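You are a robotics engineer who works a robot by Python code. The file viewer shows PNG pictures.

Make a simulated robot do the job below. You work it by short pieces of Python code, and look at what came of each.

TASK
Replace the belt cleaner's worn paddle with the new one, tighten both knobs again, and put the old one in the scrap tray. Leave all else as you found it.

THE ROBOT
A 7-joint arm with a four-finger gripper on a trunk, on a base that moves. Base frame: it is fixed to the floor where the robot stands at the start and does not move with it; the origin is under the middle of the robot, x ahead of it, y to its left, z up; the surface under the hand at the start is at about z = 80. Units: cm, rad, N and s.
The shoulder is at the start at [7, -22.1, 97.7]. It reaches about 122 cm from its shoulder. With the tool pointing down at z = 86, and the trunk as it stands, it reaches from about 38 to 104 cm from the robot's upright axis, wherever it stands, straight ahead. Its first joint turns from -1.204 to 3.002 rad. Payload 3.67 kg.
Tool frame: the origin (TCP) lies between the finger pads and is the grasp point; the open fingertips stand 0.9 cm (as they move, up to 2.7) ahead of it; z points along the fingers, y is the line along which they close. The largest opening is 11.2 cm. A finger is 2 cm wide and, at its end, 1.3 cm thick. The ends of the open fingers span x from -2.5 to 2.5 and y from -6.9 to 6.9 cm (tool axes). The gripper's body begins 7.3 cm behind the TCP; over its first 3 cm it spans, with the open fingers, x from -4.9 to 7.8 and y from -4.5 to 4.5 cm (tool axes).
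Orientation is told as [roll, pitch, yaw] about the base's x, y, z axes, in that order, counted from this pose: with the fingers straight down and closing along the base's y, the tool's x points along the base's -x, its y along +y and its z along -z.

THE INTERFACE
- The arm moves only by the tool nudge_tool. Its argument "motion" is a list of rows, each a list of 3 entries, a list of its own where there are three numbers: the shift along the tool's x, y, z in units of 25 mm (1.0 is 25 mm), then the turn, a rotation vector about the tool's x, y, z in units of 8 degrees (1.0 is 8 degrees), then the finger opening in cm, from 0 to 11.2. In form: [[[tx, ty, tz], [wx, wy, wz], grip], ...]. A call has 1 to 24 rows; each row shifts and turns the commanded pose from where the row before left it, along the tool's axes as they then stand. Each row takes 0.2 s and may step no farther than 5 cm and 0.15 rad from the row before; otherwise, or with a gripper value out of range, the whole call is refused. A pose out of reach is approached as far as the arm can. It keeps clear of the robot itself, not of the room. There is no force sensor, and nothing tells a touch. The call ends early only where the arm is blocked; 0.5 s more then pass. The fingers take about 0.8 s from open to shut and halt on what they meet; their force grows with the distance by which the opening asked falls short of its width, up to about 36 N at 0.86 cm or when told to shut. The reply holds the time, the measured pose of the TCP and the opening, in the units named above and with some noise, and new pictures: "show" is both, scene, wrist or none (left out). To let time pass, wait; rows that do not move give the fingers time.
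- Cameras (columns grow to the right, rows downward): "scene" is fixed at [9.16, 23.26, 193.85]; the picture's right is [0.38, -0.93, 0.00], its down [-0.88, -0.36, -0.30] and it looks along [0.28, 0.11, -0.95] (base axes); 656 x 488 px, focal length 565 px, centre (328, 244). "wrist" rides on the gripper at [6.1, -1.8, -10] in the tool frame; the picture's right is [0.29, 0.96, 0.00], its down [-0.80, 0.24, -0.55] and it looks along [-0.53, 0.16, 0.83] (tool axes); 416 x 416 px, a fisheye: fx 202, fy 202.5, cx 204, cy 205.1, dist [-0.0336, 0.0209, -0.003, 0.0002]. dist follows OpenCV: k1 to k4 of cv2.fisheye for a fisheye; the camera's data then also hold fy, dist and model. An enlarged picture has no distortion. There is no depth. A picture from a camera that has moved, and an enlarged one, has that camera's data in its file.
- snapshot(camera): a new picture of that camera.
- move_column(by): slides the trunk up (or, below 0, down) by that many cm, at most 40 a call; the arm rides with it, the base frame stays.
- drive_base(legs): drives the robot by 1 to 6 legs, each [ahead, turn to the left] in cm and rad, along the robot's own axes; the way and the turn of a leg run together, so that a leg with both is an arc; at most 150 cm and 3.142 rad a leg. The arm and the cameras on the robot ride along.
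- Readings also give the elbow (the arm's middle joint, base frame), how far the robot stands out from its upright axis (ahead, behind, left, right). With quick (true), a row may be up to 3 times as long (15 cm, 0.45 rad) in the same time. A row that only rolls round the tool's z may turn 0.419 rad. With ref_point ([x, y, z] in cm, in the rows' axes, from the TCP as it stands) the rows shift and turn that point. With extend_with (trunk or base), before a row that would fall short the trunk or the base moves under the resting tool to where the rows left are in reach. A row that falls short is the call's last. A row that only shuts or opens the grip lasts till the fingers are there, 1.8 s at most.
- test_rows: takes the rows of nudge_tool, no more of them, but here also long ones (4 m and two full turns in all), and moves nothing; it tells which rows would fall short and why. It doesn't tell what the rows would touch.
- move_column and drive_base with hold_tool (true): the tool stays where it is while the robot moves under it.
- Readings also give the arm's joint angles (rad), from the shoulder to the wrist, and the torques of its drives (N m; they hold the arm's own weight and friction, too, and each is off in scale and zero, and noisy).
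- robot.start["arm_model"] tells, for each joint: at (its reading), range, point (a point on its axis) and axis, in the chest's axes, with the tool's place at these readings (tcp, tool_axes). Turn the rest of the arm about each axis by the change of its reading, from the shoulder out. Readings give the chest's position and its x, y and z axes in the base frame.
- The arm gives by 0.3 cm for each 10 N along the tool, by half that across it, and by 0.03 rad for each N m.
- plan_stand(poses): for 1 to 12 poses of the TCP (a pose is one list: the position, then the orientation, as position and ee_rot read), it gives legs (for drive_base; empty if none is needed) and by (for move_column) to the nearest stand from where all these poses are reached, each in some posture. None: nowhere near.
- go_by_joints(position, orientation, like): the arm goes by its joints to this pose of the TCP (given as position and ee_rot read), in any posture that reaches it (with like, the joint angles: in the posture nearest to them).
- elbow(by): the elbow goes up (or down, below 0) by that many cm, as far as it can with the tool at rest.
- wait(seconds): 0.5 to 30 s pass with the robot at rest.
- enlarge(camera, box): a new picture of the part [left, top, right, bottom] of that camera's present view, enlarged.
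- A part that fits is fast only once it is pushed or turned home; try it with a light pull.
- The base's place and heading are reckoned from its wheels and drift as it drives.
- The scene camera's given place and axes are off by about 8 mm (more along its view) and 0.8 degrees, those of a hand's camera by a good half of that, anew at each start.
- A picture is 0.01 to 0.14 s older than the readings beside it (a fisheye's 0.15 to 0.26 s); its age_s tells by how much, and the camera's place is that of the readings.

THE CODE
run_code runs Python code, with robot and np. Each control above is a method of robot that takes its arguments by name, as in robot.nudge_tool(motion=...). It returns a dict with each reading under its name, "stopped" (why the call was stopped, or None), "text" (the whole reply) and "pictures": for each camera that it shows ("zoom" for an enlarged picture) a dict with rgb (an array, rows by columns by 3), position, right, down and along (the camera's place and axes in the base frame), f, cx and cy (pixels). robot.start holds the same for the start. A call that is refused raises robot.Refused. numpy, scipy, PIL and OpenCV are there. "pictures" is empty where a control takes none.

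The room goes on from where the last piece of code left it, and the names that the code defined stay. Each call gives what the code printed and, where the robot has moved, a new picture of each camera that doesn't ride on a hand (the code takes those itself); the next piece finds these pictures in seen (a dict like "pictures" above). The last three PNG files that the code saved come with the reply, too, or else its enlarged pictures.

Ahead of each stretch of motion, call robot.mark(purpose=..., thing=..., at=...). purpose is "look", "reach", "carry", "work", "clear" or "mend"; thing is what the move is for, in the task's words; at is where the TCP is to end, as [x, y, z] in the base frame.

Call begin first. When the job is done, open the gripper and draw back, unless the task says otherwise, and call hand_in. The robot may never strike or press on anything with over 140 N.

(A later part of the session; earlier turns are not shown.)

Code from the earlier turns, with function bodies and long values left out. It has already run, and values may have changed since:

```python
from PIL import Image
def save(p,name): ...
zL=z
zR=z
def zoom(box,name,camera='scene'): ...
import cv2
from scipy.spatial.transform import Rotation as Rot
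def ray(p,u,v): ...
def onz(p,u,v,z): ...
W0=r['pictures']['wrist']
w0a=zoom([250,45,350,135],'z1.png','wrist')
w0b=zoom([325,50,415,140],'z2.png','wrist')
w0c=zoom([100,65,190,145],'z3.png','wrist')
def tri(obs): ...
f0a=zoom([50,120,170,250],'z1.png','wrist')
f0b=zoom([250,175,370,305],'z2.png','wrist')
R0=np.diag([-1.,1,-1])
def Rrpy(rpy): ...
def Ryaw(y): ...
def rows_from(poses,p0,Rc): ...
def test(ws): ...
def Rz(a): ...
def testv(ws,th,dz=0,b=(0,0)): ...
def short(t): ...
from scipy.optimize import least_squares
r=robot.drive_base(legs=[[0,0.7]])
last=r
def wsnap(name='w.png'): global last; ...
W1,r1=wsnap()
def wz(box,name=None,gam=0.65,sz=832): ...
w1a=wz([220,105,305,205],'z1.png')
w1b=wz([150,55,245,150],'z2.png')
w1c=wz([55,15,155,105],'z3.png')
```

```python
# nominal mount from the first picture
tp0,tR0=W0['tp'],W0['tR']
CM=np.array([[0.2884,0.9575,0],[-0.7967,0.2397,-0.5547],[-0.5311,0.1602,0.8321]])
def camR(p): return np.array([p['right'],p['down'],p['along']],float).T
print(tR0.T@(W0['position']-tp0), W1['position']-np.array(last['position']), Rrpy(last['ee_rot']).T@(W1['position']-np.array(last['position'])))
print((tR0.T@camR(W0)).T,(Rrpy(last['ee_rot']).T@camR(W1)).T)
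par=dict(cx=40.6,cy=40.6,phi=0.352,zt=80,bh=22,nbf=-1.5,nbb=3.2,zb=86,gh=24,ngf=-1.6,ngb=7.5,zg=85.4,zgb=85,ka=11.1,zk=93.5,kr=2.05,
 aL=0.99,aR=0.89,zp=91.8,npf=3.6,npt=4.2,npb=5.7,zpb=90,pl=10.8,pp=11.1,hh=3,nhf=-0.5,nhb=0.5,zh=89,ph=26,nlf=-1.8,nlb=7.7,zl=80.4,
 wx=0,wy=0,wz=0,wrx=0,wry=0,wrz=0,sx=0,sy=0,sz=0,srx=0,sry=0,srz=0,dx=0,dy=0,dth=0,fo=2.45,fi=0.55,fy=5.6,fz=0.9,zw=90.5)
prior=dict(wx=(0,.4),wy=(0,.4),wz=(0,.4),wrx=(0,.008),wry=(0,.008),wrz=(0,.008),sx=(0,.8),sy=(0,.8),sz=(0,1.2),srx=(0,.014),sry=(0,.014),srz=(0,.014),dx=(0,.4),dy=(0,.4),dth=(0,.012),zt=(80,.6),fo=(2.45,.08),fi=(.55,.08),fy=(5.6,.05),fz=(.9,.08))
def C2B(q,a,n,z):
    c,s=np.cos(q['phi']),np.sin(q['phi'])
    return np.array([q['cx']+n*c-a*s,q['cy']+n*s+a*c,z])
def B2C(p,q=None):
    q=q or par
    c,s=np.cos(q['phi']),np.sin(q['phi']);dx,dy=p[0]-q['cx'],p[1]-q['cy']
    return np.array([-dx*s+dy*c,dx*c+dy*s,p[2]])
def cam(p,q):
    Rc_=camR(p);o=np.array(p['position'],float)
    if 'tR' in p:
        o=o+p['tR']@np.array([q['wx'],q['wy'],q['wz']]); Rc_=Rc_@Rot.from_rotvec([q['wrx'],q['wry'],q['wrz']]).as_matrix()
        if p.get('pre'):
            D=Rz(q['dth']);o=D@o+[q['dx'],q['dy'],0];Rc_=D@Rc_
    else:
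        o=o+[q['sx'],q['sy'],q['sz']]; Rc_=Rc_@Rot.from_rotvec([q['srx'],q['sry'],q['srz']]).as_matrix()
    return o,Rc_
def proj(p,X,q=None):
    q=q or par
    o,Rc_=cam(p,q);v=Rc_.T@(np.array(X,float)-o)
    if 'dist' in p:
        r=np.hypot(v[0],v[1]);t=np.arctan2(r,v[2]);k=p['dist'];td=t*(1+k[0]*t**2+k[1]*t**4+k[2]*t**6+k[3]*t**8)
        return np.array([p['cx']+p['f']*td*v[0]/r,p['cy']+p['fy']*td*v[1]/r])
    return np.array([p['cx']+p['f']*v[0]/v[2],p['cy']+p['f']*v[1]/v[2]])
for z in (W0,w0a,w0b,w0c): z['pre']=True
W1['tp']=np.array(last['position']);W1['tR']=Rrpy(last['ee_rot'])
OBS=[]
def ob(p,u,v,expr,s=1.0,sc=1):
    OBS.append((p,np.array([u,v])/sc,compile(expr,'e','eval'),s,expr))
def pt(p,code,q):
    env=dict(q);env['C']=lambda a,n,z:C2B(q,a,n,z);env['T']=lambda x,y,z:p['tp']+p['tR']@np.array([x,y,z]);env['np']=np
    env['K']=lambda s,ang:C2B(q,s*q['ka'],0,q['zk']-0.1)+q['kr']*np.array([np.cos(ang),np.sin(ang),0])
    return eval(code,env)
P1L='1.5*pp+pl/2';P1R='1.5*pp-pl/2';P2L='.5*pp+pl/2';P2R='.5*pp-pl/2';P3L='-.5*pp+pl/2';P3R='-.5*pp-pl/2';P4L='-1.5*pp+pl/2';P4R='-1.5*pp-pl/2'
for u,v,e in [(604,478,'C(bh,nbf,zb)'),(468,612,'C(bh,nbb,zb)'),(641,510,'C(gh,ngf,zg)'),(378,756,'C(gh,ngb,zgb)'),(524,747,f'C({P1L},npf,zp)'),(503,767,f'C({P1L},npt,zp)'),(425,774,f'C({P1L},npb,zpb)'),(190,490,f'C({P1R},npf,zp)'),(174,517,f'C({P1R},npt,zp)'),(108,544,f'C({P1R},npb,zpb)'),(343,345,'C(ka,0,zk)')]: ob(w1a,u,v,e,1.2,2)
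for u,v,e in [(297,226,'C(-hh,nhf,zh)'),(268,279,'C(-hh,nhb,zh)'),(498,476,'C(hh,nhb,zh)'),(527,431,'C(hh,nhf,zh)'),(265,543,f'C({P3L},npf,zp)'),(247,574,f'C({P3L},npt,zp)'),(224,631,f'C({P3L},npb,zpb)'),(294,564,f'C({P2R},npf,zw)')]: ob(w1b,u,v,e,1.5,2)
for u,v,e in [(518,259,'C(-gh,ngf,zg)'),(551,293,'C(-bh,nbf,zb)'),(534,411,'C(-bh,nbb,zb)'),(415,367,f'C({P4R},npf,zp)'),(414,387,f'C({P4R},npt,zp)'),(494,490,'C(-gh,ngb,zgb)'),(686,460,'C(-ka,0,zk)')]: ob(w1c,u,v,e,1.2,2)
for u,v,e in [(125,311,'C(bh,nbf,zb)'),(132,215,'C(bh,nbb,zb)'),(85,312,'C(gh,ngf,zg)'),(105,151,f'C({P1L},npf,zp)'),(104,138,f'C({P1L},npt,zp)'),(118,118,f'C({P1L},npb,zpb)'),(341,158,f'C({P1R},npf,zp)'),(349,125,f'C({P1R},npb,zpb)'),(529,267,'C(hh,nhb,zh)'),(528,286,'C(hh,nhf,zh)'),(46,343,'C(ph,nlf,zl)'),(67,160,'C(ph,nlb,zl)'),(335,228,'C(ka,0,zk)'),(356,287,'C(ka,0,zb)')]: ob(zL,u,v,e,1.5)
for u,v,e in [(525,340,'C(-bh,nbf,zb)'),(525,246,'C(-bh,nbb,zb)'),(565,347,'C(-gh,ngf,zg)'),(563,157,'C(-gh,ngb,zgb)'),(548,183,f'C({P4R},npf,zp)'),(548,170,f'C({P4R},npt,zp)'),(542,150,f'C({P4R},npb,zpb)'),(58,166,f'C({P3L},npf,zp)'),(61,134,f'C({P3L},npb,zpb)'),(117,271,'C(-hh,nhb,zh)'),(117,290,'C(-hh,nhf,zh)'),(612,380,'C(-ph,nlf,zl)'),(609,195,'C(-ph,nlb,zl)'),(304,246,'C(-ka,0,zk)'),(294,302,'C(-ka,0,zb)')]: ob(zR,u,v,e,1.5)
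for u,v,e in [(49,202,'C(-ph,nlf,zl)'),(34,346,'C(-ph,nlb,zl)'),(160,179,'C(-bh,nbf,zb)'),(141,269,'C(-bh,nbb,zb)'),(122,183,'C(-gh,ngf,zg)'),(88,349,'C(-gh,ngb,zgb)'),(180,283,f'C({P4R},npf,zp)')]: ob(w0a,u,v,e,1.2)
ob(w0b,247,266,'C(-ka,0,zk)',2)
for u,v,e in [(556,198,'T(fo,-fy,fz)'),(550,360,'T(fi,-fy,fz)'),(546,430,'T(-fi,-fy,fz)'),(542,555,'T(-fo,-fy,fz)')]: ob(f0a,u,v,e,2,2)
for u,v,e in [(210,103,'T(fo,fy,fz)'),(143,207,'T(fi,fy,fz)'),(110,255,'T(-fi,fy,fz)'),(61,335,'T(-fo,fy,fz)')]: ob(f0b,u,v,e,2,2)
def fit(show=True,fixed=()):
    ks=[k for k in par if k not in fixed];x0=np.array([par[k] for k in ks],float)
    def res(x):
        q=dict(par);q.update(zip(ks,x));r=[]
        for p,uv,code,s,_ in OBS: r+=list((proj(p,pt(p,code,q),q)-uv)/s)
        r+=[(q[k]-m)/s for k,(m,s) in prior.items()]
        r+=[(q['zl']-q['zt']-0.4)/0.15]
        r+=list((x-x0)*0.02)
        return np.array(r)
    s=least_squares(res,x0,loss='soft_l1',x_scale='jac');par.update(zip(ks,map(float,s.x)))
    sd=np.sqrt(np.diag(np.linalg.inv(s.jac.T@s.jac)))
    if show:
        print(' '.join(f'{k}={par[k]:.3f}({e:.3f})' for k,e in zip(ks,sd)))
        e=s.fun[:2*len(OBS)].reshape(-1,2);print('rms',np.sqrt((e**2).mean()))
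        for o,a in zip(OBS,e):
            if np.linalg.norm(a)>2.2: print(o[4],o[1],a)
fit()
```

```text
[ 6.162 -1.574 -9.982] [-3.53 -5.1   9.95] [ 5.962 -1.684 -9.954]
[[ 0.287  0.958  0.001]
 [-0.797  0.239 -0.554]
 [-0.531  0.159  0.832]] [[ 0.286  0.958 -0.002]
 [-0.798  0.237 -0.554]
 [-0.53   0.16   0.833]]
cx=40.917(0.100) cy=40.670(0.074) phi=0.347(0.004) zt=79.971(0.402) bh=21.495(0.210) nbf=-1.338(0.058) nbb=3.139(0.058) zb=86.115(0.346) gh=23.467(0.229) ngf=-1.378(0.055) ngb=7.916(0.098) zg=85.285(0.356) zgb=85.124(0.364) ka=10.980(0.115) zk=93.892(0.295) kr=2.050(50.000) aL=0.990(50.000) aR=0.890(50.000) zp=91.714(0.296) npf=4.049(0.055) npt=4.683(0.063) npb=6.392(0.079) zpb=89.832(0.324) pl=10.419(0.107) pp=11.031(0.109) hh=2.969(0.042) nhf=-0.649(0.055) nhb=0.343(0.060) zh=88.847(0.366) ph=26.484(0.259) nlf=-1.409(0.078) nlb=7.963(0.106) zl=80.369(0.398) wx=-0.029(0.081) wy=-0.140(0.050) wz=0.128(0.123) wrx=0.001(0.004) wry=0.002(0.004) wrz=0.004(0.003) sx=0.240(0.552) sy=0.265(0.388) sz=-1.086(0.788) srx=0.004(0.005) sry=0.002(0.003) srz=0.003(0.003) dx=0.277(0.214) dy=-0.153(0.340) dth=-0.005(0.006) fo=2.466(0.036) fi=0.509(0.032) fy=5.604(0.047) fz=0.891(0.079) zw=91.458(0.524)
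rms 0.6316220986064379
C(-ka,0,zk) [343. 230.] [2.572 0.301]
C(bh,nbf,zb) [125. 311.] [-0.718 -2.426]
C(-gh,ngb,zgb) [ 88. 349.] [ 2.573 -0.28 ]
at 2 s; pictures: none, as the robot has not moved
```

```python
MOUNT=np.array([6.1,-1.75,-10.0])
cmd=dict(p=np.array([43.22,46.72,109.63]),yaw=0.691,g=11.2)
LOG=[]
def send(poses,show='wrist',name='w.png',verbose=True,**kw):
    """poses: list of (pos,yaw,grip)"""
    global last,W
    for i in range(0,len(poses),24):
        ch=poses[i:i+24];fin=i+24>=len(poses)
        rows=rows_from([(p,Ryaw(y),g) for p,y,g in ch],cmd['p'],Ryaw(cmd['yaw']))
        r=robot.nudge_tool(motion=rows,show=(show if fin else 'none'),**kw)
        last=r;cmd.update(p=np.array(ch[-1][0],float),yaw=ch[-1][1],g=ch[-1][2])
        e=np.array(r['position'])-cmd['p'];ey=(r['ee_rot'][2]-cmd['yaw']+np.pi)%(2*np.pi)-np.pi
        LOG.append((cmd['p'].copy(),cmd['yaw'],cmd['g'],{k:v for k,v in r.items() if k!='pictures'}))
        if verbose: print(f"t={r['time_s']} pos={r['position']} err={e} rp={r['ee_rot'][:2]} eyaw={ey:.3f} g={r['grip_width']} j={r['joint angles']} tq={r['joint torques']} ch={r['chest position'][2]}")
        if r['stopped']: print('STOPPED',r['stopped'],r['text']); return r
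    if 'wrist' in r['pictures']:
        W=r['pictures']['wrist'];tag(W)
        if name: Image.fromarray(W['rgb']).resize((832,832),Image.BICUBIC).save(name)
    return r
def tag(z):
    z['tR']=camR(z)@CMt; z['tp']=np.array(z['position'])-z['tR']@MOUNT
CMt=np.array([[0.2866,0.958,0],[-0.7975,0.2386,-0.554],[-0.5307,0.1588,0.8325]])
def wz(box,name=None,gam=0.65,sz=832):
    z=robot.enlarge(camera='wrist',box=[int(b) for b in box])['pictures']['zoom'];tag(z)
    if name:
        im=(np.clip((z['rgb']/255.)**gam,0,1)*255).astype('uint8')
        Image.fromarray(im).resize((sz,sz),Image.BICUBIC).save(name)
    return z
def path(wps,v=4.0,w=0.145,blend=3.0,acc=3,vend=None):
    """wps: list of (pos,yaw,grip[,vmax]); rounded corners, eased ends"""
    pts=[np.r_[cmd['p'],cmd['yaw'],cmd['g']]]+[np.r_[a[0],a[1],a[2]] for a in wps]
    vs=[(a[3] if len(a)>3 else v) for a in wps]
    D=[pts[0]];V=[vs[0]]
    def line(a,b,vv):
        for t in np.linspace(0,1,60)[1:]: D.append(a+(b-a)*t);V.append(vv)
    cur=pts[0]
    for i in range(1,len(pts)):
        if i<len(pts)-1:
            l1=np.linalg.norm((pts[i]-pts[i-1])[:3]);l2=np.linalg.norm((pts[i+1]-pts[i])[:3])
            b=min(blend,l1*.45,l2*.45)
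            a=pts[i]+(pts[i-1]-pts[i])*b/max(l1,1e-6);c=pts[i]+(pts[i+1]-pts[i])*b/max(l2,1e-6)
            line(cur,a,vs[i-1])
            for t in np.linspace(0,1,30)[1:]: D.append((1-t)**2*a+2*t*(1-t)*pts[i]+t*t*c);V.append(vs[i-1]*(1-t)+vs[i]*t)
            cur=c
        else: line(cur,pts[i],vs[i-1])
    D=np.array(D);V=np.array(V);d=np.diff(D,axis=0)
    dt=np.maximum.reduce([np.linalg.norm(d[:,:3],axis=1)/V[1:],np.abs(d[:,3])/w,np.abs(d[:,4])/3.0])+1e-9
    s=np.r_[0,np.cumsum(dt)];T=s[-1]
    n=int(np.ceil(T+acc-1)) if T>=acc else max(2,int(np.ceil(2*np.sqrt(T*acc)-1)))
    k=np.arange(1,n+1);sp=np.minimum(np.minimum(k,n+1-k),acc)/acc
    while sp.sum()<T: n+=1;k=np.arange(1,n+1);sp=np.minimum(np.minimum(k,n+1-k),acc)/acc
    ss=np.cumsum(sp)/sp.sum()*T
    out=[np.array([np.interp(x,s,D[:,j]) for j in range(5)]) for x in ss]
    return [(o[:3],float(o[3]),float(np.clip(o[4],0,11.2))) for o in out]
for z in (f0a,f0b,W1,w1a,w1b,w1c): tag(z)
for z,pts,s in ((w1a,[(362,238),(444,298),(425,397),(325,454),(243,393),(260,290)],1),):
    for i,(u,v) in enumerate(pts):
        X=onz(z,u/2,v/2,93.8);print(X)
    q=np.array([onz(z,u/2,v/2,93.8)[:2] for u,v in pts]);d=q-q.mean(0);print(np.linalg.norm(d,axis=1),np.degrees(np.arctan2(d[:,1],d[:,0]))%60)
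fit(False)
KL=C2B(par,par['ka'],0,par['zk']);KR=C2B(par,-par['ka'],0,par['zk']);print(KL,KR)
robot.mark(purpose='reach',thing='left knob',at=[KL[0],KL[1],95.0])
ps=path([([KL[0],KL[1],99.5],-1.12,6.0)]);print(len(ps))
r=send(ps)
print(W['tp'],W['position'])
```

```text
[36.084 49.556 93.8  ]
[35.275 51.302 93.8  ]
[36.249 52.768 93.8  ]
[38.258 52.723 93.8  ]
[39.036 50.819 93.8  ]
[37.958 49.348 93.8  ]
[1.861 1.88  1.905 1.981 1.912 1.92 ] [55.288 53.415 58.004 55.761 51.966 55.106]
[37.019 51.079 93.895] [44.515 30.454 93.895]
15
t=5.7 pos=[37.07, 51.09, 99.5] err=[0.051 0.011 0.   ] rp=[-0.004, -0.004] eyaw=0.002 g=6.03 j=[2.782, -0.188, 0.613, 1.731, -0.068, -1.016, 2.48] tq=[25.11, 27.33, 1.57, -14.37, 0.01, -0.02, 0.09] ch=97.61
[36.862 51.271 99.406] [ 32.65  56.03 109.4 ]
at 6 s; pictures: scene, w.png
```

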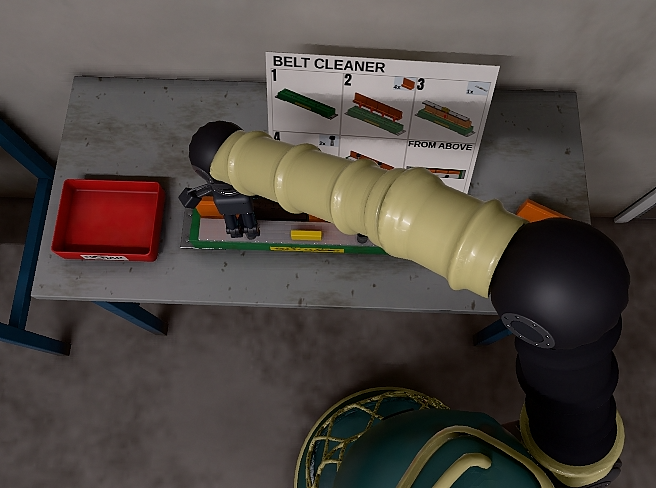

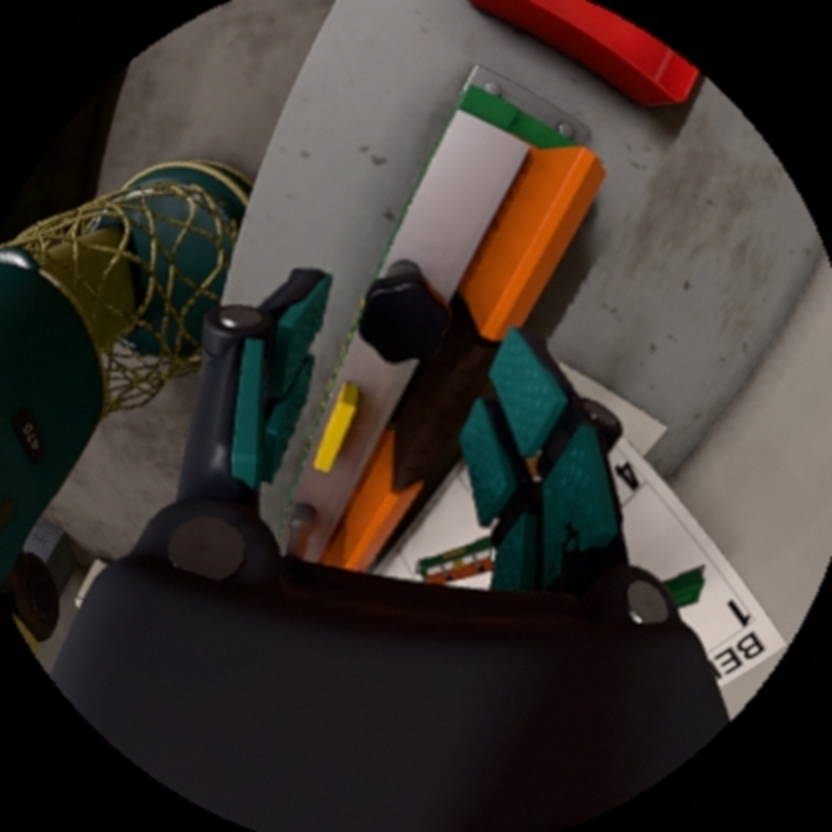

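```python
W2=W
w2a=wz([145,115,275,245],'z1.png',gam=0.5)
w2b=wz([195,20,325,180],'z2.png')
w2c=wz([135,180,235,290],'z3.png')
print(w2a['f'],w2a['cx'],w2a['cy'],w2a['position'],w2b['position'],w2a['age_s'])
print(W['tR'],Rot.from_matrix(W['tR']@R0.T).as_euler('xyz'))
```

```text
573.7 187.0 292.8 [ 32.65  56.03 109.4 ] [ 32.65  56.03 109.4 ] 0.24
[[-0.438  0.899 -0.003]
 [ 0.899  0.438 -0.004]
 [-0.002 -0.005 -1.   ]] [-0.005 -0.002 -1.117]
at 6 s; pictures: z1.png, z2.png, z3.png
```

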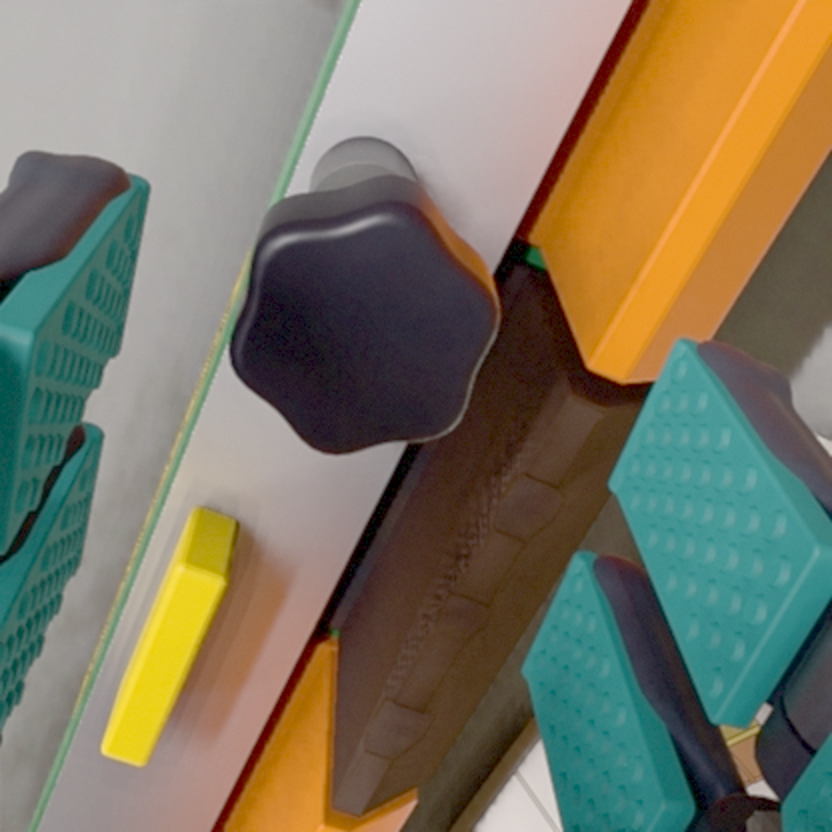

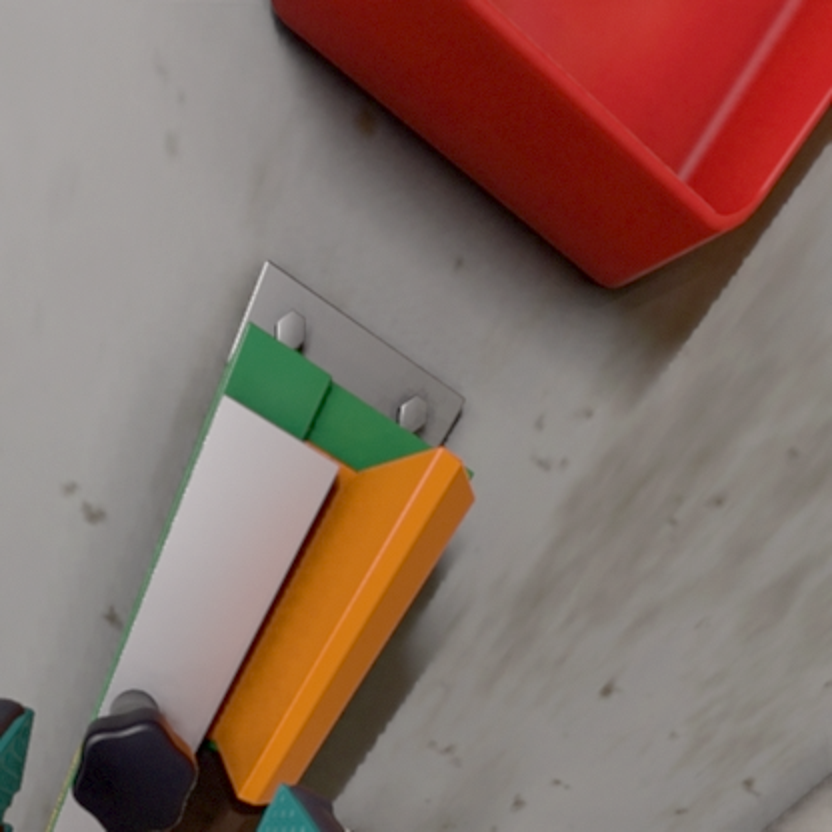

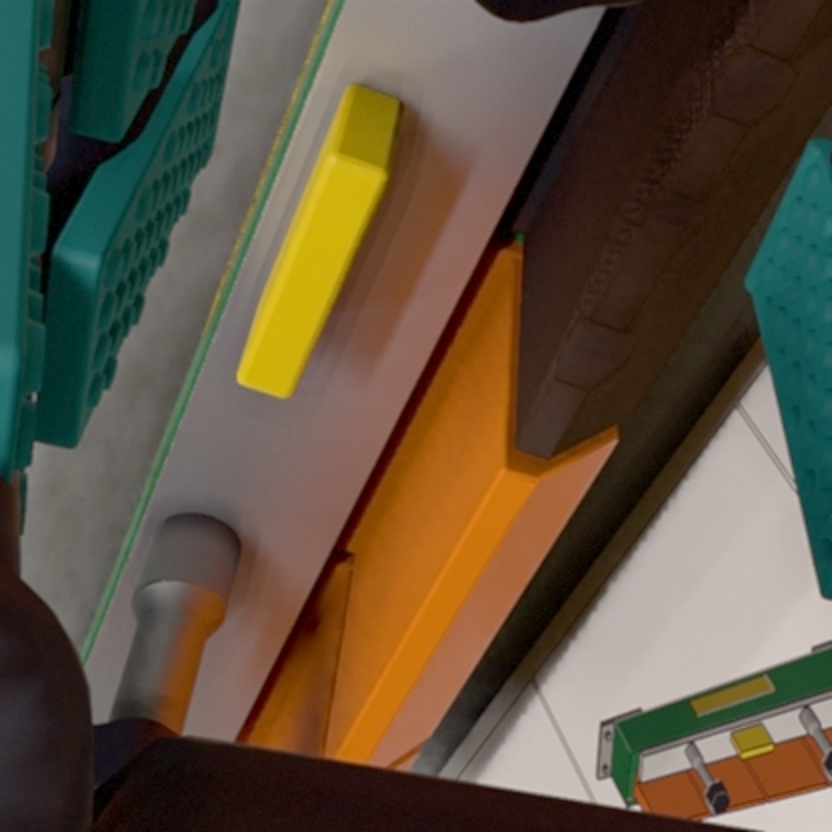

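```python
MOUNT=np.array([6.1,-1.82,-10.0])
def settle(zs,rd,cp,vid):
    for z in zs:
        if 'raw' not in z: z['raw']=np.array(z['position'],float)
        z['tR']=camR(z)@CMt
        tp=(z['raw']-z['tR']@MOUNT+np.array(rd)+(np.array(cp) if cp is not None else np.array(rd)))/3
        z['tp']=tp;z['position']=tp+z['tR']@MOUNT;z['vid']=vid
    for a in 'xyz':
        par.setdefault(f'v{vid}{a}',0.);prior[f'v{vid}{a}']=(0,.06)
_cam=cam
def cam(p,q):
    o,R_=_cam(p,q)
    if 'vid' in p and not p.get('fing'): o=o+np.array([q.get(f"v{p['vid']}{a}",0) for a in 'xyz'])
    return o,R_
settle([W0,w0a,w0b,w0c,f0a,f0b],robot.start['position'],[62.95,8.7,109.72],0)
settle([W1,w1a,w1b,w1c],[43.19,46.65,109.65],cmd['p']*0+[43.22,46.72,109.63],1)
settle([W2,w2a,w2b,w2c],last['position'],cmd['p'],2)
f0a['fing']=f0b['fing']=True
w2f=dict(w2a);w2f['fing']=True
par.update(fy6=3.0,fz6=2.3,zkb=92.3,kr=1.9,aL=0.96);prior['fy6']=(3.01,.05)
for u,v,e in [(150,183,'T(fo,-fy6,fz6)'),(120,352,'T(fi,-fy6,fz6)'),(103,432,'T(-fi,-fy6,fz6)'),(83,565,'T(-fo,-fy6,fz6)'),(682,339,'T(fo,fy6,fz6)'),(610,483,'T(fi,fy6,fz6)'),(580,551,'T(-fi,fy6,fz6)'),(522,673,'T(-fo,fy6,fz6)')]: ob(w2f,u,v,e,2,2)
def addlobes(z,pts,s,an):
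    for u,v in pts:
        X=onz(z,u/2,v/2,93.8);c=C2B(par,s*par['ka'],0,0);a=np.arctan2(X[1]-c[1],X[0]-c[0])
        k=round((a-par[an])/(np.pi/3));ob(z,u,v,f'K({s},{an}+{k}*np.pi/3)',2,2)
addlobes(w2a,[(278,232),(400,208),(493,303),(452,430),(332,450),(238,352)],1,'aL')
addlobes(w1a,[(362,238),(444,298),(425,397),(325,454),(243,393),(260,290)],1,'aL')
for u,v,e in [(586,369,f'C({P1R},npf,zp)'),(622,383,f'C({P1R},npt,zp)')]: ob(w2a,u,v,e,2,2)
for u,v,e in [(268,262,'C(ph,nlf,zl)'),(465,400,'C(ph,nlb,zl)'),(249,322,'C(gh,ngf,zg)'),(225,395,'C(bh,nbf,zb)'),(340,465,'C(bh,nbb,zb)'),(440,447,f'C({P1L},npf,zp)'),(463,460,f'C({P1L},npt,zp)'),(476,497,f'C({P1L},npb,zpb)')]: ob(w2b,u,v,e,1.2,2)
for u,v,e in [(331,153,'C(hh,nhf,zh)'),(388,172,'C(hh,nhb,zh)'),(236,383,'C(-hh,nhf,zh)'),(289,399,'C(-hh,nhb,zh)'),(354,84,'C(hh,nhf,zb)'),(403,100,'C(hh,nhb,zb)'),(506,468,f'C({P3L},npf,zp)'),(539,477,f'C({P3L},npt,zp)'),(620,438,f'C({P3L},npb,zpb)'),(517,450,f'C({P2R},npf,zw)'),(196,546,'C(-ka,0,zb)')]: ob(w2c,u,v,e,1.8,2)
fit()
KL=C2B(par,par['ka'],0,par['zk']);KR=C2B(par,-par['ka'],0,par['zk']);print(KL,KR)
for zz in (92,92.3,92.6):
    print(zz,[2*proj(w2a,C2B(par,par['ka'],0,zz)+2.0*np.array([np.cos(a),np.sin(a),0])) for a in (par['aL']+np.pi/3,par['aL']+2*np.pi/3)])
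```

```text
cx=40.708(0.092) cy=40.731(0.077) phi=0.346(0.003) zt=79.582(0.296) bh=21.688(0.140) nbf=-1.374(0.052) nbb=3.150(0.048) zb=85.828(0.216) gh=23.681(0.155) ngf=-1.409(0.046) ngb=7.958(0.077) zg=84.979(0.228) zgb=84.844(0.248) ka=11.142(0.074) zk=93.483(0.177) kr=1.947(0.028) aL=0.959(0.015) aR=0.890(50.000) zp=91.507(0.187) npf=4.023(0.042) npt=4.672(0.050) npb=6.369(0.058) zpb=89.698(0.204) pl=10.512(0.074) pp=11.107(0.071) hh=2.995(0.031) nhf=-0.749(0.051) nhb=0.277(0.051) zh=88.488(0.213) ph=26.698(0.174) nlf=-1.395(0.066) nlb=8.060(0.082) zl=79.960(0.265) wx=0.100(0.064) wy=0.088(0.039) wz=0.107(0.117) wrx=-0.003(0.002) wry=0.002(0.003) wrz=0.002(0.002) sx=-0.595(0.516) sy=0.047(0.380) sz=-0.605(0.596) srx=0.008(0.005) sry=0.002(0.003) srz=0.005(0.003) dx=0.122(0.219) dy=-0.301(0.362) dth=-0.009(0.007) fo=2.489(0.028) fi=0.517(0.022) fy=5.627(0.045) fz=0.887(0.080) zw=91.481(0.205) v0x=0.003(0.060) v0y=-0.005(0.060) v0z=-0.027(0.067) v1x=-0.069(0.085) v1y=-0.027(0.064) v1z=-0.021(0.060) v2x=0.069(0.087) v2y=0.035(0.069) v2z=0.084(0.085) fy6=3.029(0.029) fz6=2.476(0.100) zkb=92.300(50.000)
rms 1.1369224476084088
C(ka,0,zk) [171.5 172.5] [0.191 2.407]
C(-bh,nbf,zb) [275.5 146.5] [ 0.923 -2.168]
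C(-ka,0,zk) [343. 230.] [3.321 0.685]
C(bh,nbf,zb) [125. 311.] [-0.946 -2.536]
C(-hh,nhf,zh) [117. 290.] [-0.88   2.297]
C(-gh,ngb,zgb) [ 88. 349.] [ 2.48  -0.401]
C(-ka,0,zk) [247. 266.] [-2.143  1.449]
K(1,aL+2*np.pi/3) [139. 116.] [-3.337  1.162]
K(1,aL+-1*np.pi/3) [226. 215.] [-1.735 -1.561]
K(1,aL+-2*np.pi/3) [166. 225.] [-2.462 -0.522]
K(1,aL+-3*np.pi/3) [119. 176.] [-1.583  2.287]
C(ph,nlf,zl) [134. 131.] [-2.374 -0.559]
C(bh,nbf,zb) [112.5 197.5] [-2.449 -0.044]
C(1.5*pp+pl/2,npt,zp) [231.5 230. ] [-2.415 -1.396]
C(hh,nhf,zh) [165.5  76.5] [2.955 0.969]
C(hh,nhb,zh) [194.  86.] [2.136 0.816]
C(-hh,nhf,zh) [118.  191.5] [4.361 0.738]
C(-hh,nhb,zh) [144.5 199.5] [3.209 0.365]
C(-.5*pp+pl/2,npf,zp) [253. 234.] [2.546 1.378]
C(-.5*pp+pl/2,npt,zp) [269.5 238.5] [2.566 1.622]
C(-.5*pp+pl/2,npb,zpb) [310. 219.] [2.663 0.169]
C(.5*pp-pl/2,npf,zw) [258.5 225. ] [2.895 0.037]
C(-ka,0,zb) [ 98. 273.] [4.715 0.192]
[36.927 51.212 93.483] [44.488 30.25  93.483]
92 [array([400.492, 176.617]), array([269.704, 205.933])]
92.3 [array([400.832, 181.998]), array([268.116, 211.669])]
92.6 [array([401.182, 187.543]), array([266.481, 217.576])]
at 6 s; pictures: none, as the robot has not moved
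```

```python
def addrot(vid):
    for a in 'xyz':
        par.setdefault(f'r{vid}{a}',0.);prior[f'r{vid}{a}']=(0,.003 if a!='z' else .007)
for i in range(3): addrot(i)
def cam(p,q):
    o,R_=_cam(p,q)
    if 'vid' in p and not p.get('fing'):
        D=Rot.from_rotvec([q.get(f"r{p['vid']}{a}",0) for a in 'xyz']).as_matrix()
        o=p['tp']+D@(o-p['tp'])+np.array([q.get(f"v{p['vid']}{a}",0) for a in 'xyz']);R_=D@R_
    return o,R_
par.update(pn=0.,)
fit()
KL=C2B(par,par['ka'],0,par['zk']);KR=C2B(par,-par['ka'],0,par['zk']);print(KL,KR)
def back(z,u,v,zz,sc=2):
    o,R_=cam(z,par);p=dict(z);p['position']=o;p['right'],p['down'],p['along']=R_.T
    return onz(p,u/sc,v/sc,zz)
pts=[(278,232),(400,208),(493,303),(452,430),(332,450),(238,352)]
q=np.array([back(w2a,u,v,par['zk']-.1)[:2] for u,v in pts]);d=q-q.mean(0);print(q.mean(0),np.linalg.norm(d,axis=1),np.degrees(np.arctan2(d[:,1],d[:,0]))%60)
print(w2a['tp'])
```

```text
cx=40.666(0.085) cy=40.712(0.071) phi=0.344(0.006) zt=79.417(0.281) bh=21.818(0.126) nbf=-1.419(0.046) nbb=3.119(0.045) zb=85.636(0.197) gh=23.817(0.140) ngf=-1.472(0.043) ngb=7.964(0.075) zg=84.799(0.209) zgb=84.591(0.231) ka=11.179(0.066) zk=93.444(0.161) kr=1.933(0.027) aL=0.963(0.017) aR=0.890(50.000) zp=91.290(0.170) npf=4.051(0.037) npt=4.706(0.043) npb=6.420(0.052) zpb=89.437(0.187) pl=10.596(0.066) pp=11.182(0.064) hh=3.005(0.028) nhf=-0.743(0.040) nhb=0.296(0.037) zh=88.340(0.186) ph=26.873(0.157) nlf=-1.499(0.062) nlb=7.987(0.082) zl=79.790(0.243) wx=-0.007(0.061) wy=0.074(0.050) wz=0.130(0.111) wrx=0.003(0.003) wry=0.005(0.003) wrz=0.004(0.003) sx=-0.240(0.486) sy=0.191(0.385) sz=0.112(0.542) srx=0.001(0.005) sry=0.002(0.003) srz=0.007(0.006) dx=0.085(0.272) dy=-0.293(0.406) dth=-0.014(0.008) fo=2.470(0.026) fi=0.513(0.022) fy=5.603(0.040) fz=0.888(0.080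) zw=91.302(0.189) v0x=0.002(0.060) v0y=-0.005(0.060) v0z=-0.027(0.067) v1x=-0.012(0.054) v1y=0.001(0.056) v1z=-0.012(0.054) v2x=0.011(0.055) v2y=0.004(0.057) v2z=0.054(0.068) fy6=3.018(0.027) fz6=2.482(0.100) zkb=92.300(50.000) r0x=-0.002(0.004) r0y=-0.001(0.003) r0z=0.002(0.006) r1x=-0.001(0.003) r1y=0.002(0.003) r1z=-0.005(0.006) r2x=0.001(0.003) r2y=-0.001(0.003) r2z=0.017(0.006) pn=0.000(50.000)
rms 0.695481738134522
C(-ka,0,zk) [343. 230.] [2.573 0.719]
C(bh,nbf,zb) [125. 311.] [-0.812 -2.442]
C(-gh,ngb,zgb) [ 88. 349.] [ 2.593 -0.318]
K(1,aL+2*np.pi/3) [139. 116.] [-2.189  0.691]
K(1,aL+-2*np.pi/3) [166. 225.] [-2.156 -0.876]
[36.895 51.237 93.444] [44.437 30.188 93.444]
[36.933 51.278] [1.915 1.87  1.893 2.043 1.972 1.91 ] [52.986 58.729 57.543 53.858 57.902 52.193]
[37.005 51.157 99.469]
at 6 s; pictures: none, as the robot has not moved
```

```python
kl=np.array([36.92,51.18]);ZG=94.5
ps=path([([kl[0],kl[1],ZG],-1.14,5.4)],v=2.0,acc=2)
r=send(ps,show='none')
r=send([(cmd['p'],cmd['yaw'],0.0)])
w3a=wz([140,130,290,280],'z1.png',gam=0.5)
```

```text
t=7.3 pos=[36.78, 51.27, 94.54] err=[-0.14  0.09  0.04] rp=[0.004, -0.003] eyaw=-0.002 g=5.46 j=[2.751, -0.225, 0.597, 1.777, -0.059, -0.92, 2.499] tq=[25.93, 27.49, 0.72, -13.65, 0.0, -0.03, 0.11] ch=97.71
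t=7.8 pos=[36.86, 51.29, 94.57] err=[-0.06  0.11  0.07] rp=[0.006, -0.003] eyaw=-0.002 g=3.82 j=[2.751, -0.225, 0.595, 1.775, -0.061, -0.92, 2.498] tq=[24.81, 27.78, 1.51, -13.0, 0.2, -0.15, 0.0] ch=97.71
at 8 s; pictures: scene, w.png, z1.png
```

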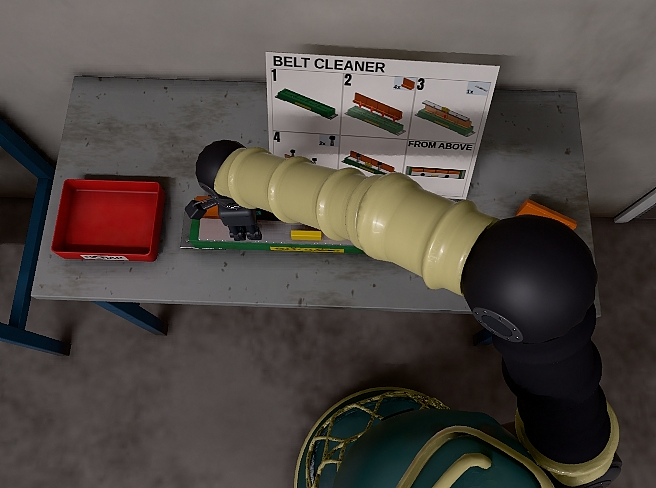

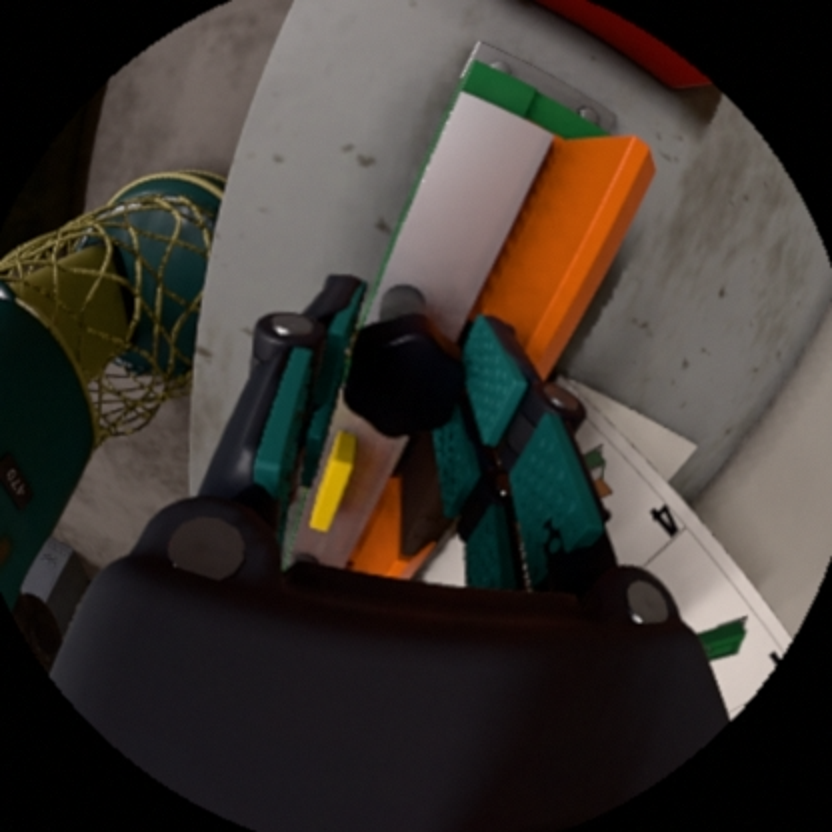

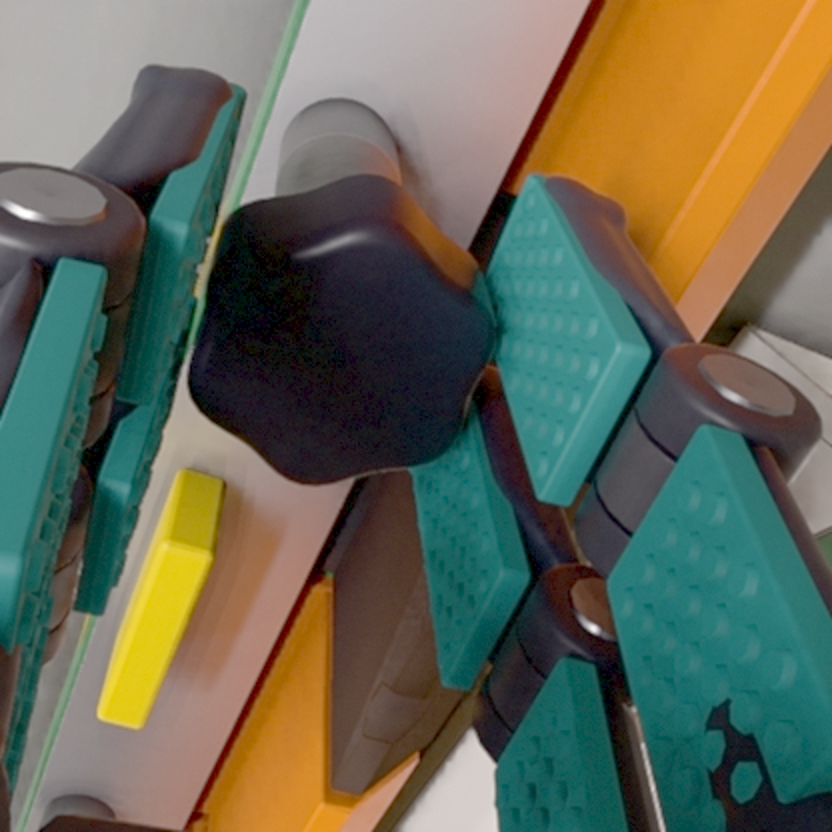

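```python
W,_=wsnap(None);tag(W)
w3a=wz([140,130,290,280],'z1.png',gam=0.45)
def toolray(z,u,v,sc=2):
    zz=dict(z);zz['fing']=True
    o,R_=cam(zz,par);p=dict(z);p['position']=o;p['right'],p['down'],p['along']=R_.T
    o,d=ray(p,u/sc,v/sc);return z['tR'].T@(o-z['tp']),z['tR'].T@d
def intool(z,u,v,tz,sc=2):
    o,d=toolray(z,u,v,sc);return o+d*(tz-o[2])/d[2]
def tproj(z,X,sc=2):
    zz=dict(z);zz['fing']=True
    return sc*proj(zz,z['tp']+z['tR']@np.array(X,float))
def overlay(z,name,pts=(),lines=(),gam=0.5,sz=832):
    im=(np.clip((z['rgb']/255.)**gam,0,1)*255).astype('uint8')
    im=np.ascontiguousarray(np.array(Image.fromarray(im).resize((sz,int(sz*im.shape[0]/im.shape[1])),Image.BICUBIC)))
    for p in pts: cv2.circle(im,(int(p[0]*16),int(p[1]*16)),3*16,(255,0,0),1,cv2.LINE_AA,4)
    for l in lines: cv2.polylines(im,[(np.array(l)*16).astype(np.int32)],False,(255,0,255),1,cv2.LINE_AA,4)
    Image.fromarray(im).save(name)
def star(r0=1.9,r1=0.12,ph=0): 
    return [((r0+r1*np.cos(6*(t-ph)))*np.cos(t),(r0+r1*np.cos(6*(t-ph)))*np.sin(t)) for t in np.linspace(0,2*np.pi,73)]
overlay(w3a,'z1.png',pts=[tproj(w3a,(x,y,2.66)) for x in(2.47,.51,-.51,-2.47) for y in (-1.85,1.85)],lines=[[tproj(w3a,(x,y,zz)) for x,y in star()] for zz in(1.25,2.7)]+[[tproj(w3a,(1.1*np.cos(t),1.1*np.sin(t),94.55-85.64)) for t in np.linspace(0,6.3,40)]],gam=0.45)
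```

```text
at 8 s; pictures: z1.png
```

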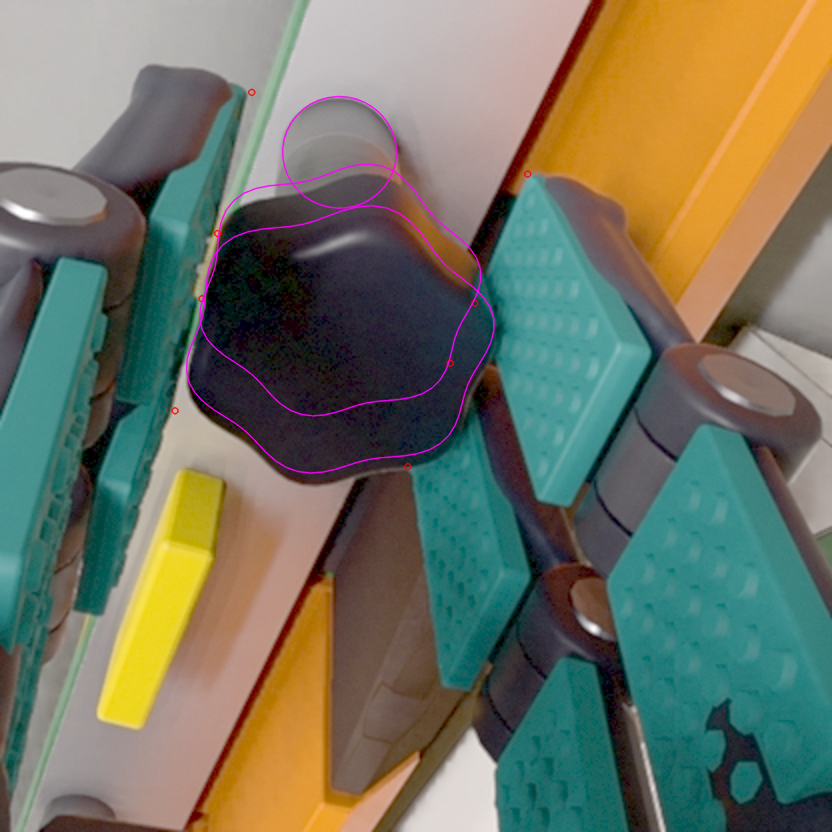

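```python
robot.mark(purpose='work',thing='left knob',at=[kl[0],kl[1],ZG])
YL0=cmd['yaw']
r=send([(cmd['p'],YL0+0.06,0),(cmd['p'],YL0+0.15,0),(cmd['p'],YL0+0.25,0)])
w4a=wz([140,130,290,280],'z1.png',gam=0.45)
```

```text
t=8.8 pos=[36.88, 51.3, 94.57] err=[-0.04  0.12  0.07] rp=[0.005, -0.004] eyaw=-0.010 g=3.82 j=[2.717, -0.18, 0.639, 1.775, -0.152, -0.925, 2.33] tq=[24.54, 24.33, 3.84, -11.58, 0.38, -0.22, 0.03] ch=97.69
at 9 s; pictures: scene, w.png, z1.png
```

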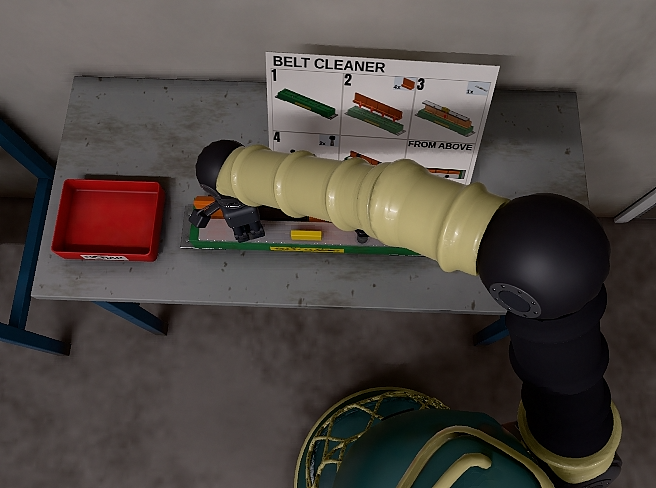

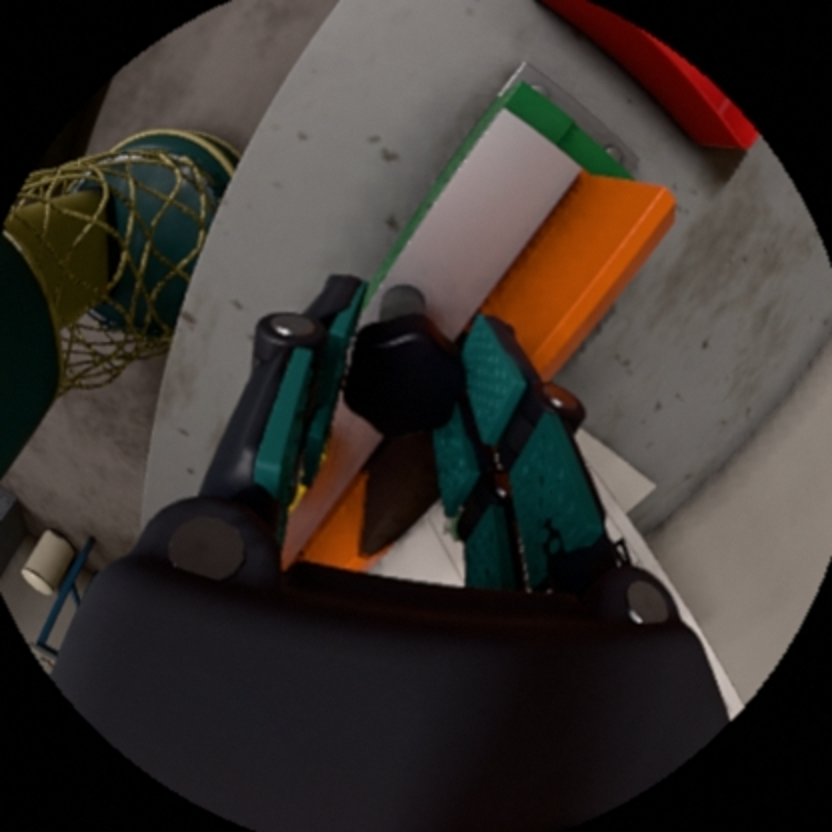

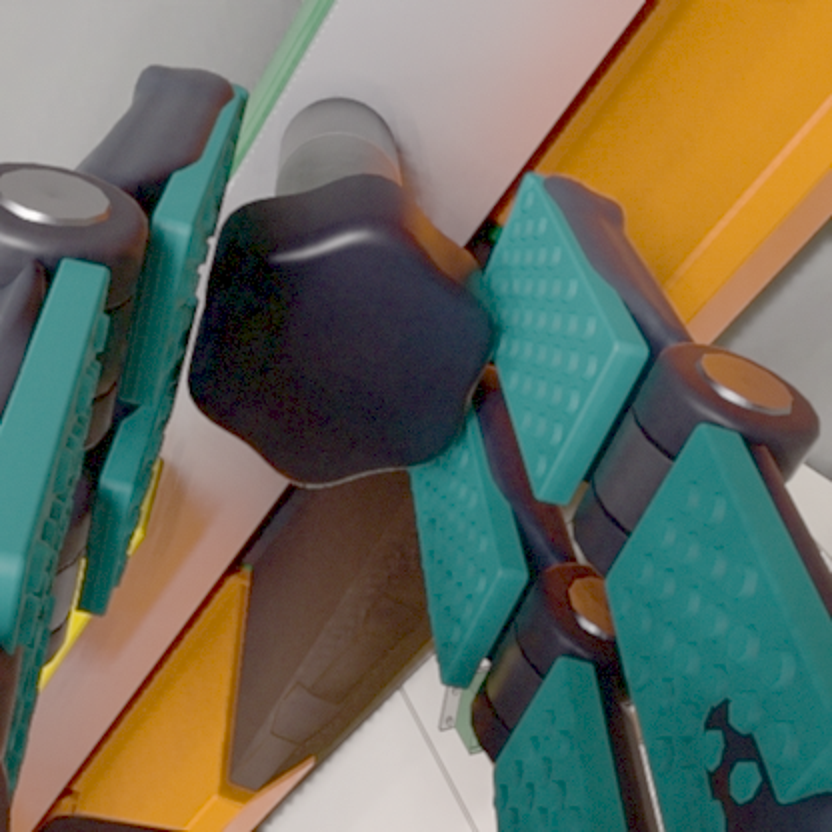

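```python
def spin(y1,z1=None,g=None,w=0.38):
    p=cmd['p'].copy()
    if z1 is not None: p[2]=z1
    return path([(p,y1,cmd['g'] if g is None else g)],w=w,acc=2)
ps=spin(YL0+5*np.pi/3,ZG+0.15);print(len(ps))
try:
    r=send(ps)
except robot.Refused as e:
    print('refused',e)
w5a=wz([140,130,290,280],'z1.png',gam=0.45)
```

```text
15
t=12.1 pos=[36.81, 51.23, 94.65] err=[-0.11  0.05  0.  ] rp=[-0.002, -0.001] eyaw=0.000 g=3.82 j=[2.002, 0.25, 1.471, 1.775, -1.161, -1.499, -1.915] tq=[36.26, 6.54, 20.4, -6.82, -0.05, -0.07, 0.07] ch=97.74
at 12 s; pictures: scene, w.png, z1.png
```

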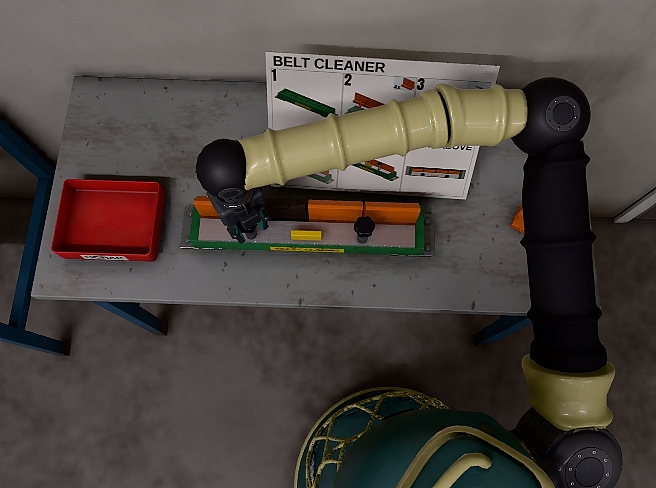

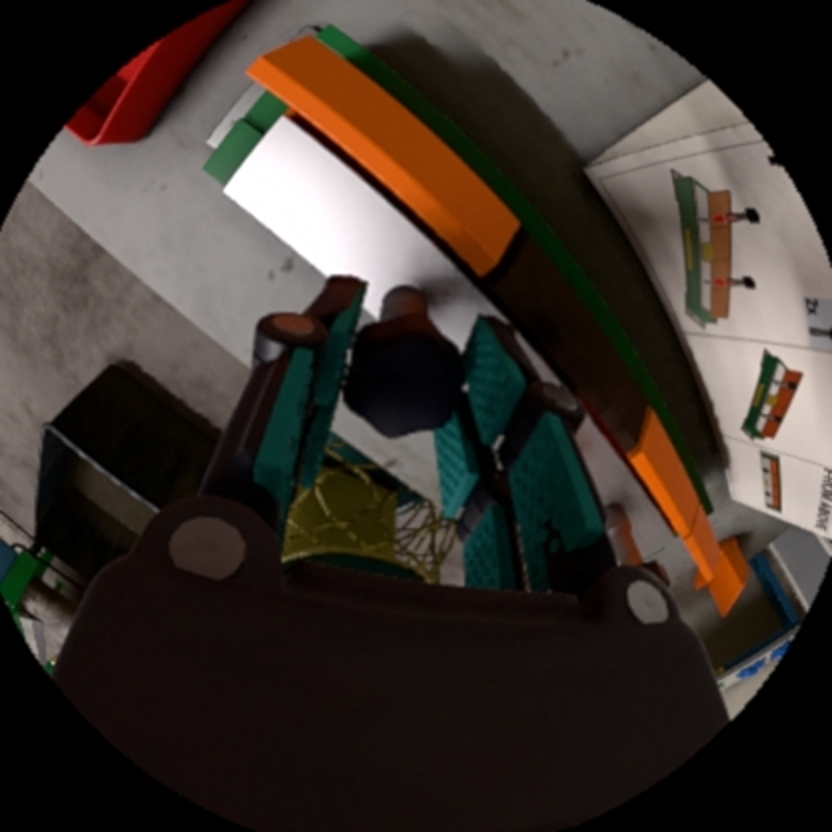

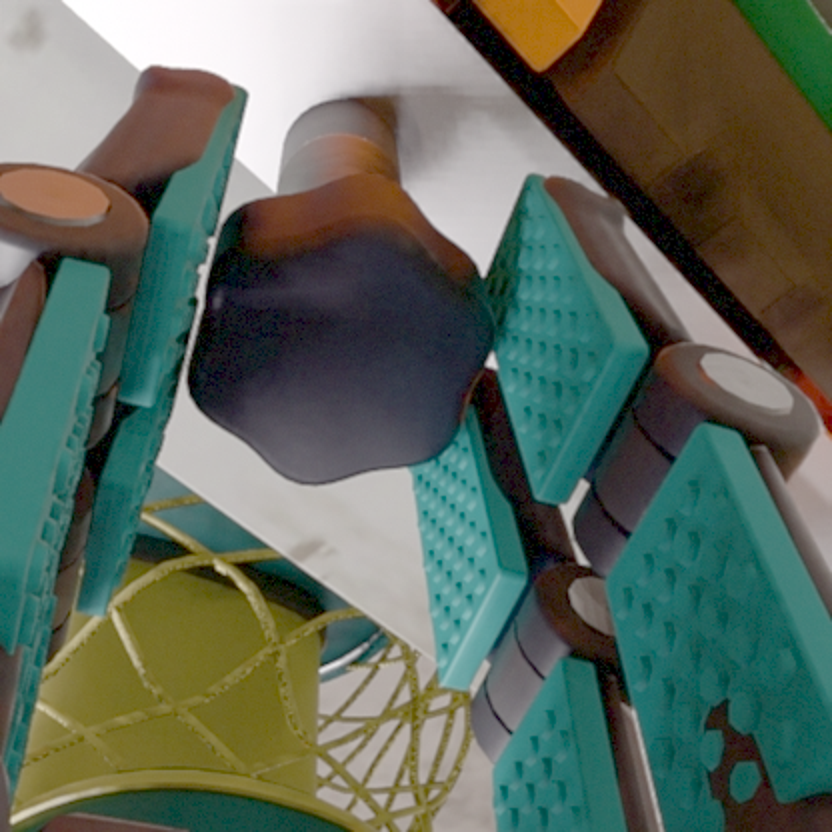

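```python
AM=robot.start['arm_model']
def fk(j,r):
    pts=[np.array(p,float) for p in AM['point']];ax=[np.array(a,float) for a in AM['axis']];tcp=np.array(AM['tcp'],float);TA=np.array(AM['tool_axes']).T
    for i in range(7):
        D=Rot.from_rotvec(ax[i]/np.linalg.norm(ax[i])*(j[i]-AM['at'][i])).as_matrix()
        for k in range(i+1,7): pts[k]=pts[i]+D@(pts[k]-pts[i]);ax[k]=D@ax[k]
        tcp=pts[i]+D@(tcp-pts[i]);TA=D@TA
    Cc=np.array(r['chest axes']).T;c=np.array(r['chest position'])
    return [c+Cc@p for p in pts],[Cc@a for a in ax],c+Cc@tcp,Cc@TA
def armclear(r):
    pts,ax,tcp,TA=fk(r['joint angles'],r)
    return np.array([B2C(p) for p in (pts[1],pts[3],pts[5])])
print(last['elbow']);print(armclear(last))
print('sheet TR,BR',B2C([76.6,17.9,106.5]),B2C([62.5,13.3,80.5]))
def jac(r):
    pts,ax,tcp,TA=fk(r['joint angles'],r)
    return np.array([np.r_[np.cross(a,(tcp-p)/100),a] for p,a in zip(pts,ax)])
def dwrench(r0,r1):
    J=jac(r1);dt=np.array(r1['joint torques'])-np.array(r0['joint torques']);w=np.array([1,1,1,1,8,8,8.])
    return np.linalg.lstsq(J*w[:,None],dt*w,rcond=None)[0]
ra=last;Wa=W
r=send([(cmd['p']+[0,0,0.25],cmd['yaw'],0),(cmd['p']+[0,0,0.5],cmd['yaw'],0),(cmd['p']+[0,0,0.5],cmd['yaw'],0)])
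print(dwrench(ra,r),W['tp'],Wa['tp'])
w6a=wz([140,130,290,280],'z1.png',gam=0.45)
```

```text
[61.66, 9.89, 118.77]
[[-43.077 -37.887  97.744]
 [-36.053   9.265 118.84 ]
 [ 11.151  -0.014 116.943]]
sheet TR,BR [-33.596  26.133 106.5  ] [-33.171  11.308  80.5  ]
t=12.8 pos=[36.81, 51.23, 94.65] err=[-0.11  0.05 -0.5 ] rp=[-0.002, -0.001] eyaw=0.000 g=3.82 j=[2.004, 0.25, 1.471, 1.777, -1.159, -1.497, -1.916] tq=[43.21, 10.01, 26.95, -9.92, -0.25, -0.15, 0.16] ch=97.65
[ 1.614 -0.893 13.566  0.244  0.148 -0.087] [36.741 51.407 94.732] [36.733 51.399 94.73 ]
at 13 s; pictures: scene, w.png, z1.png
```

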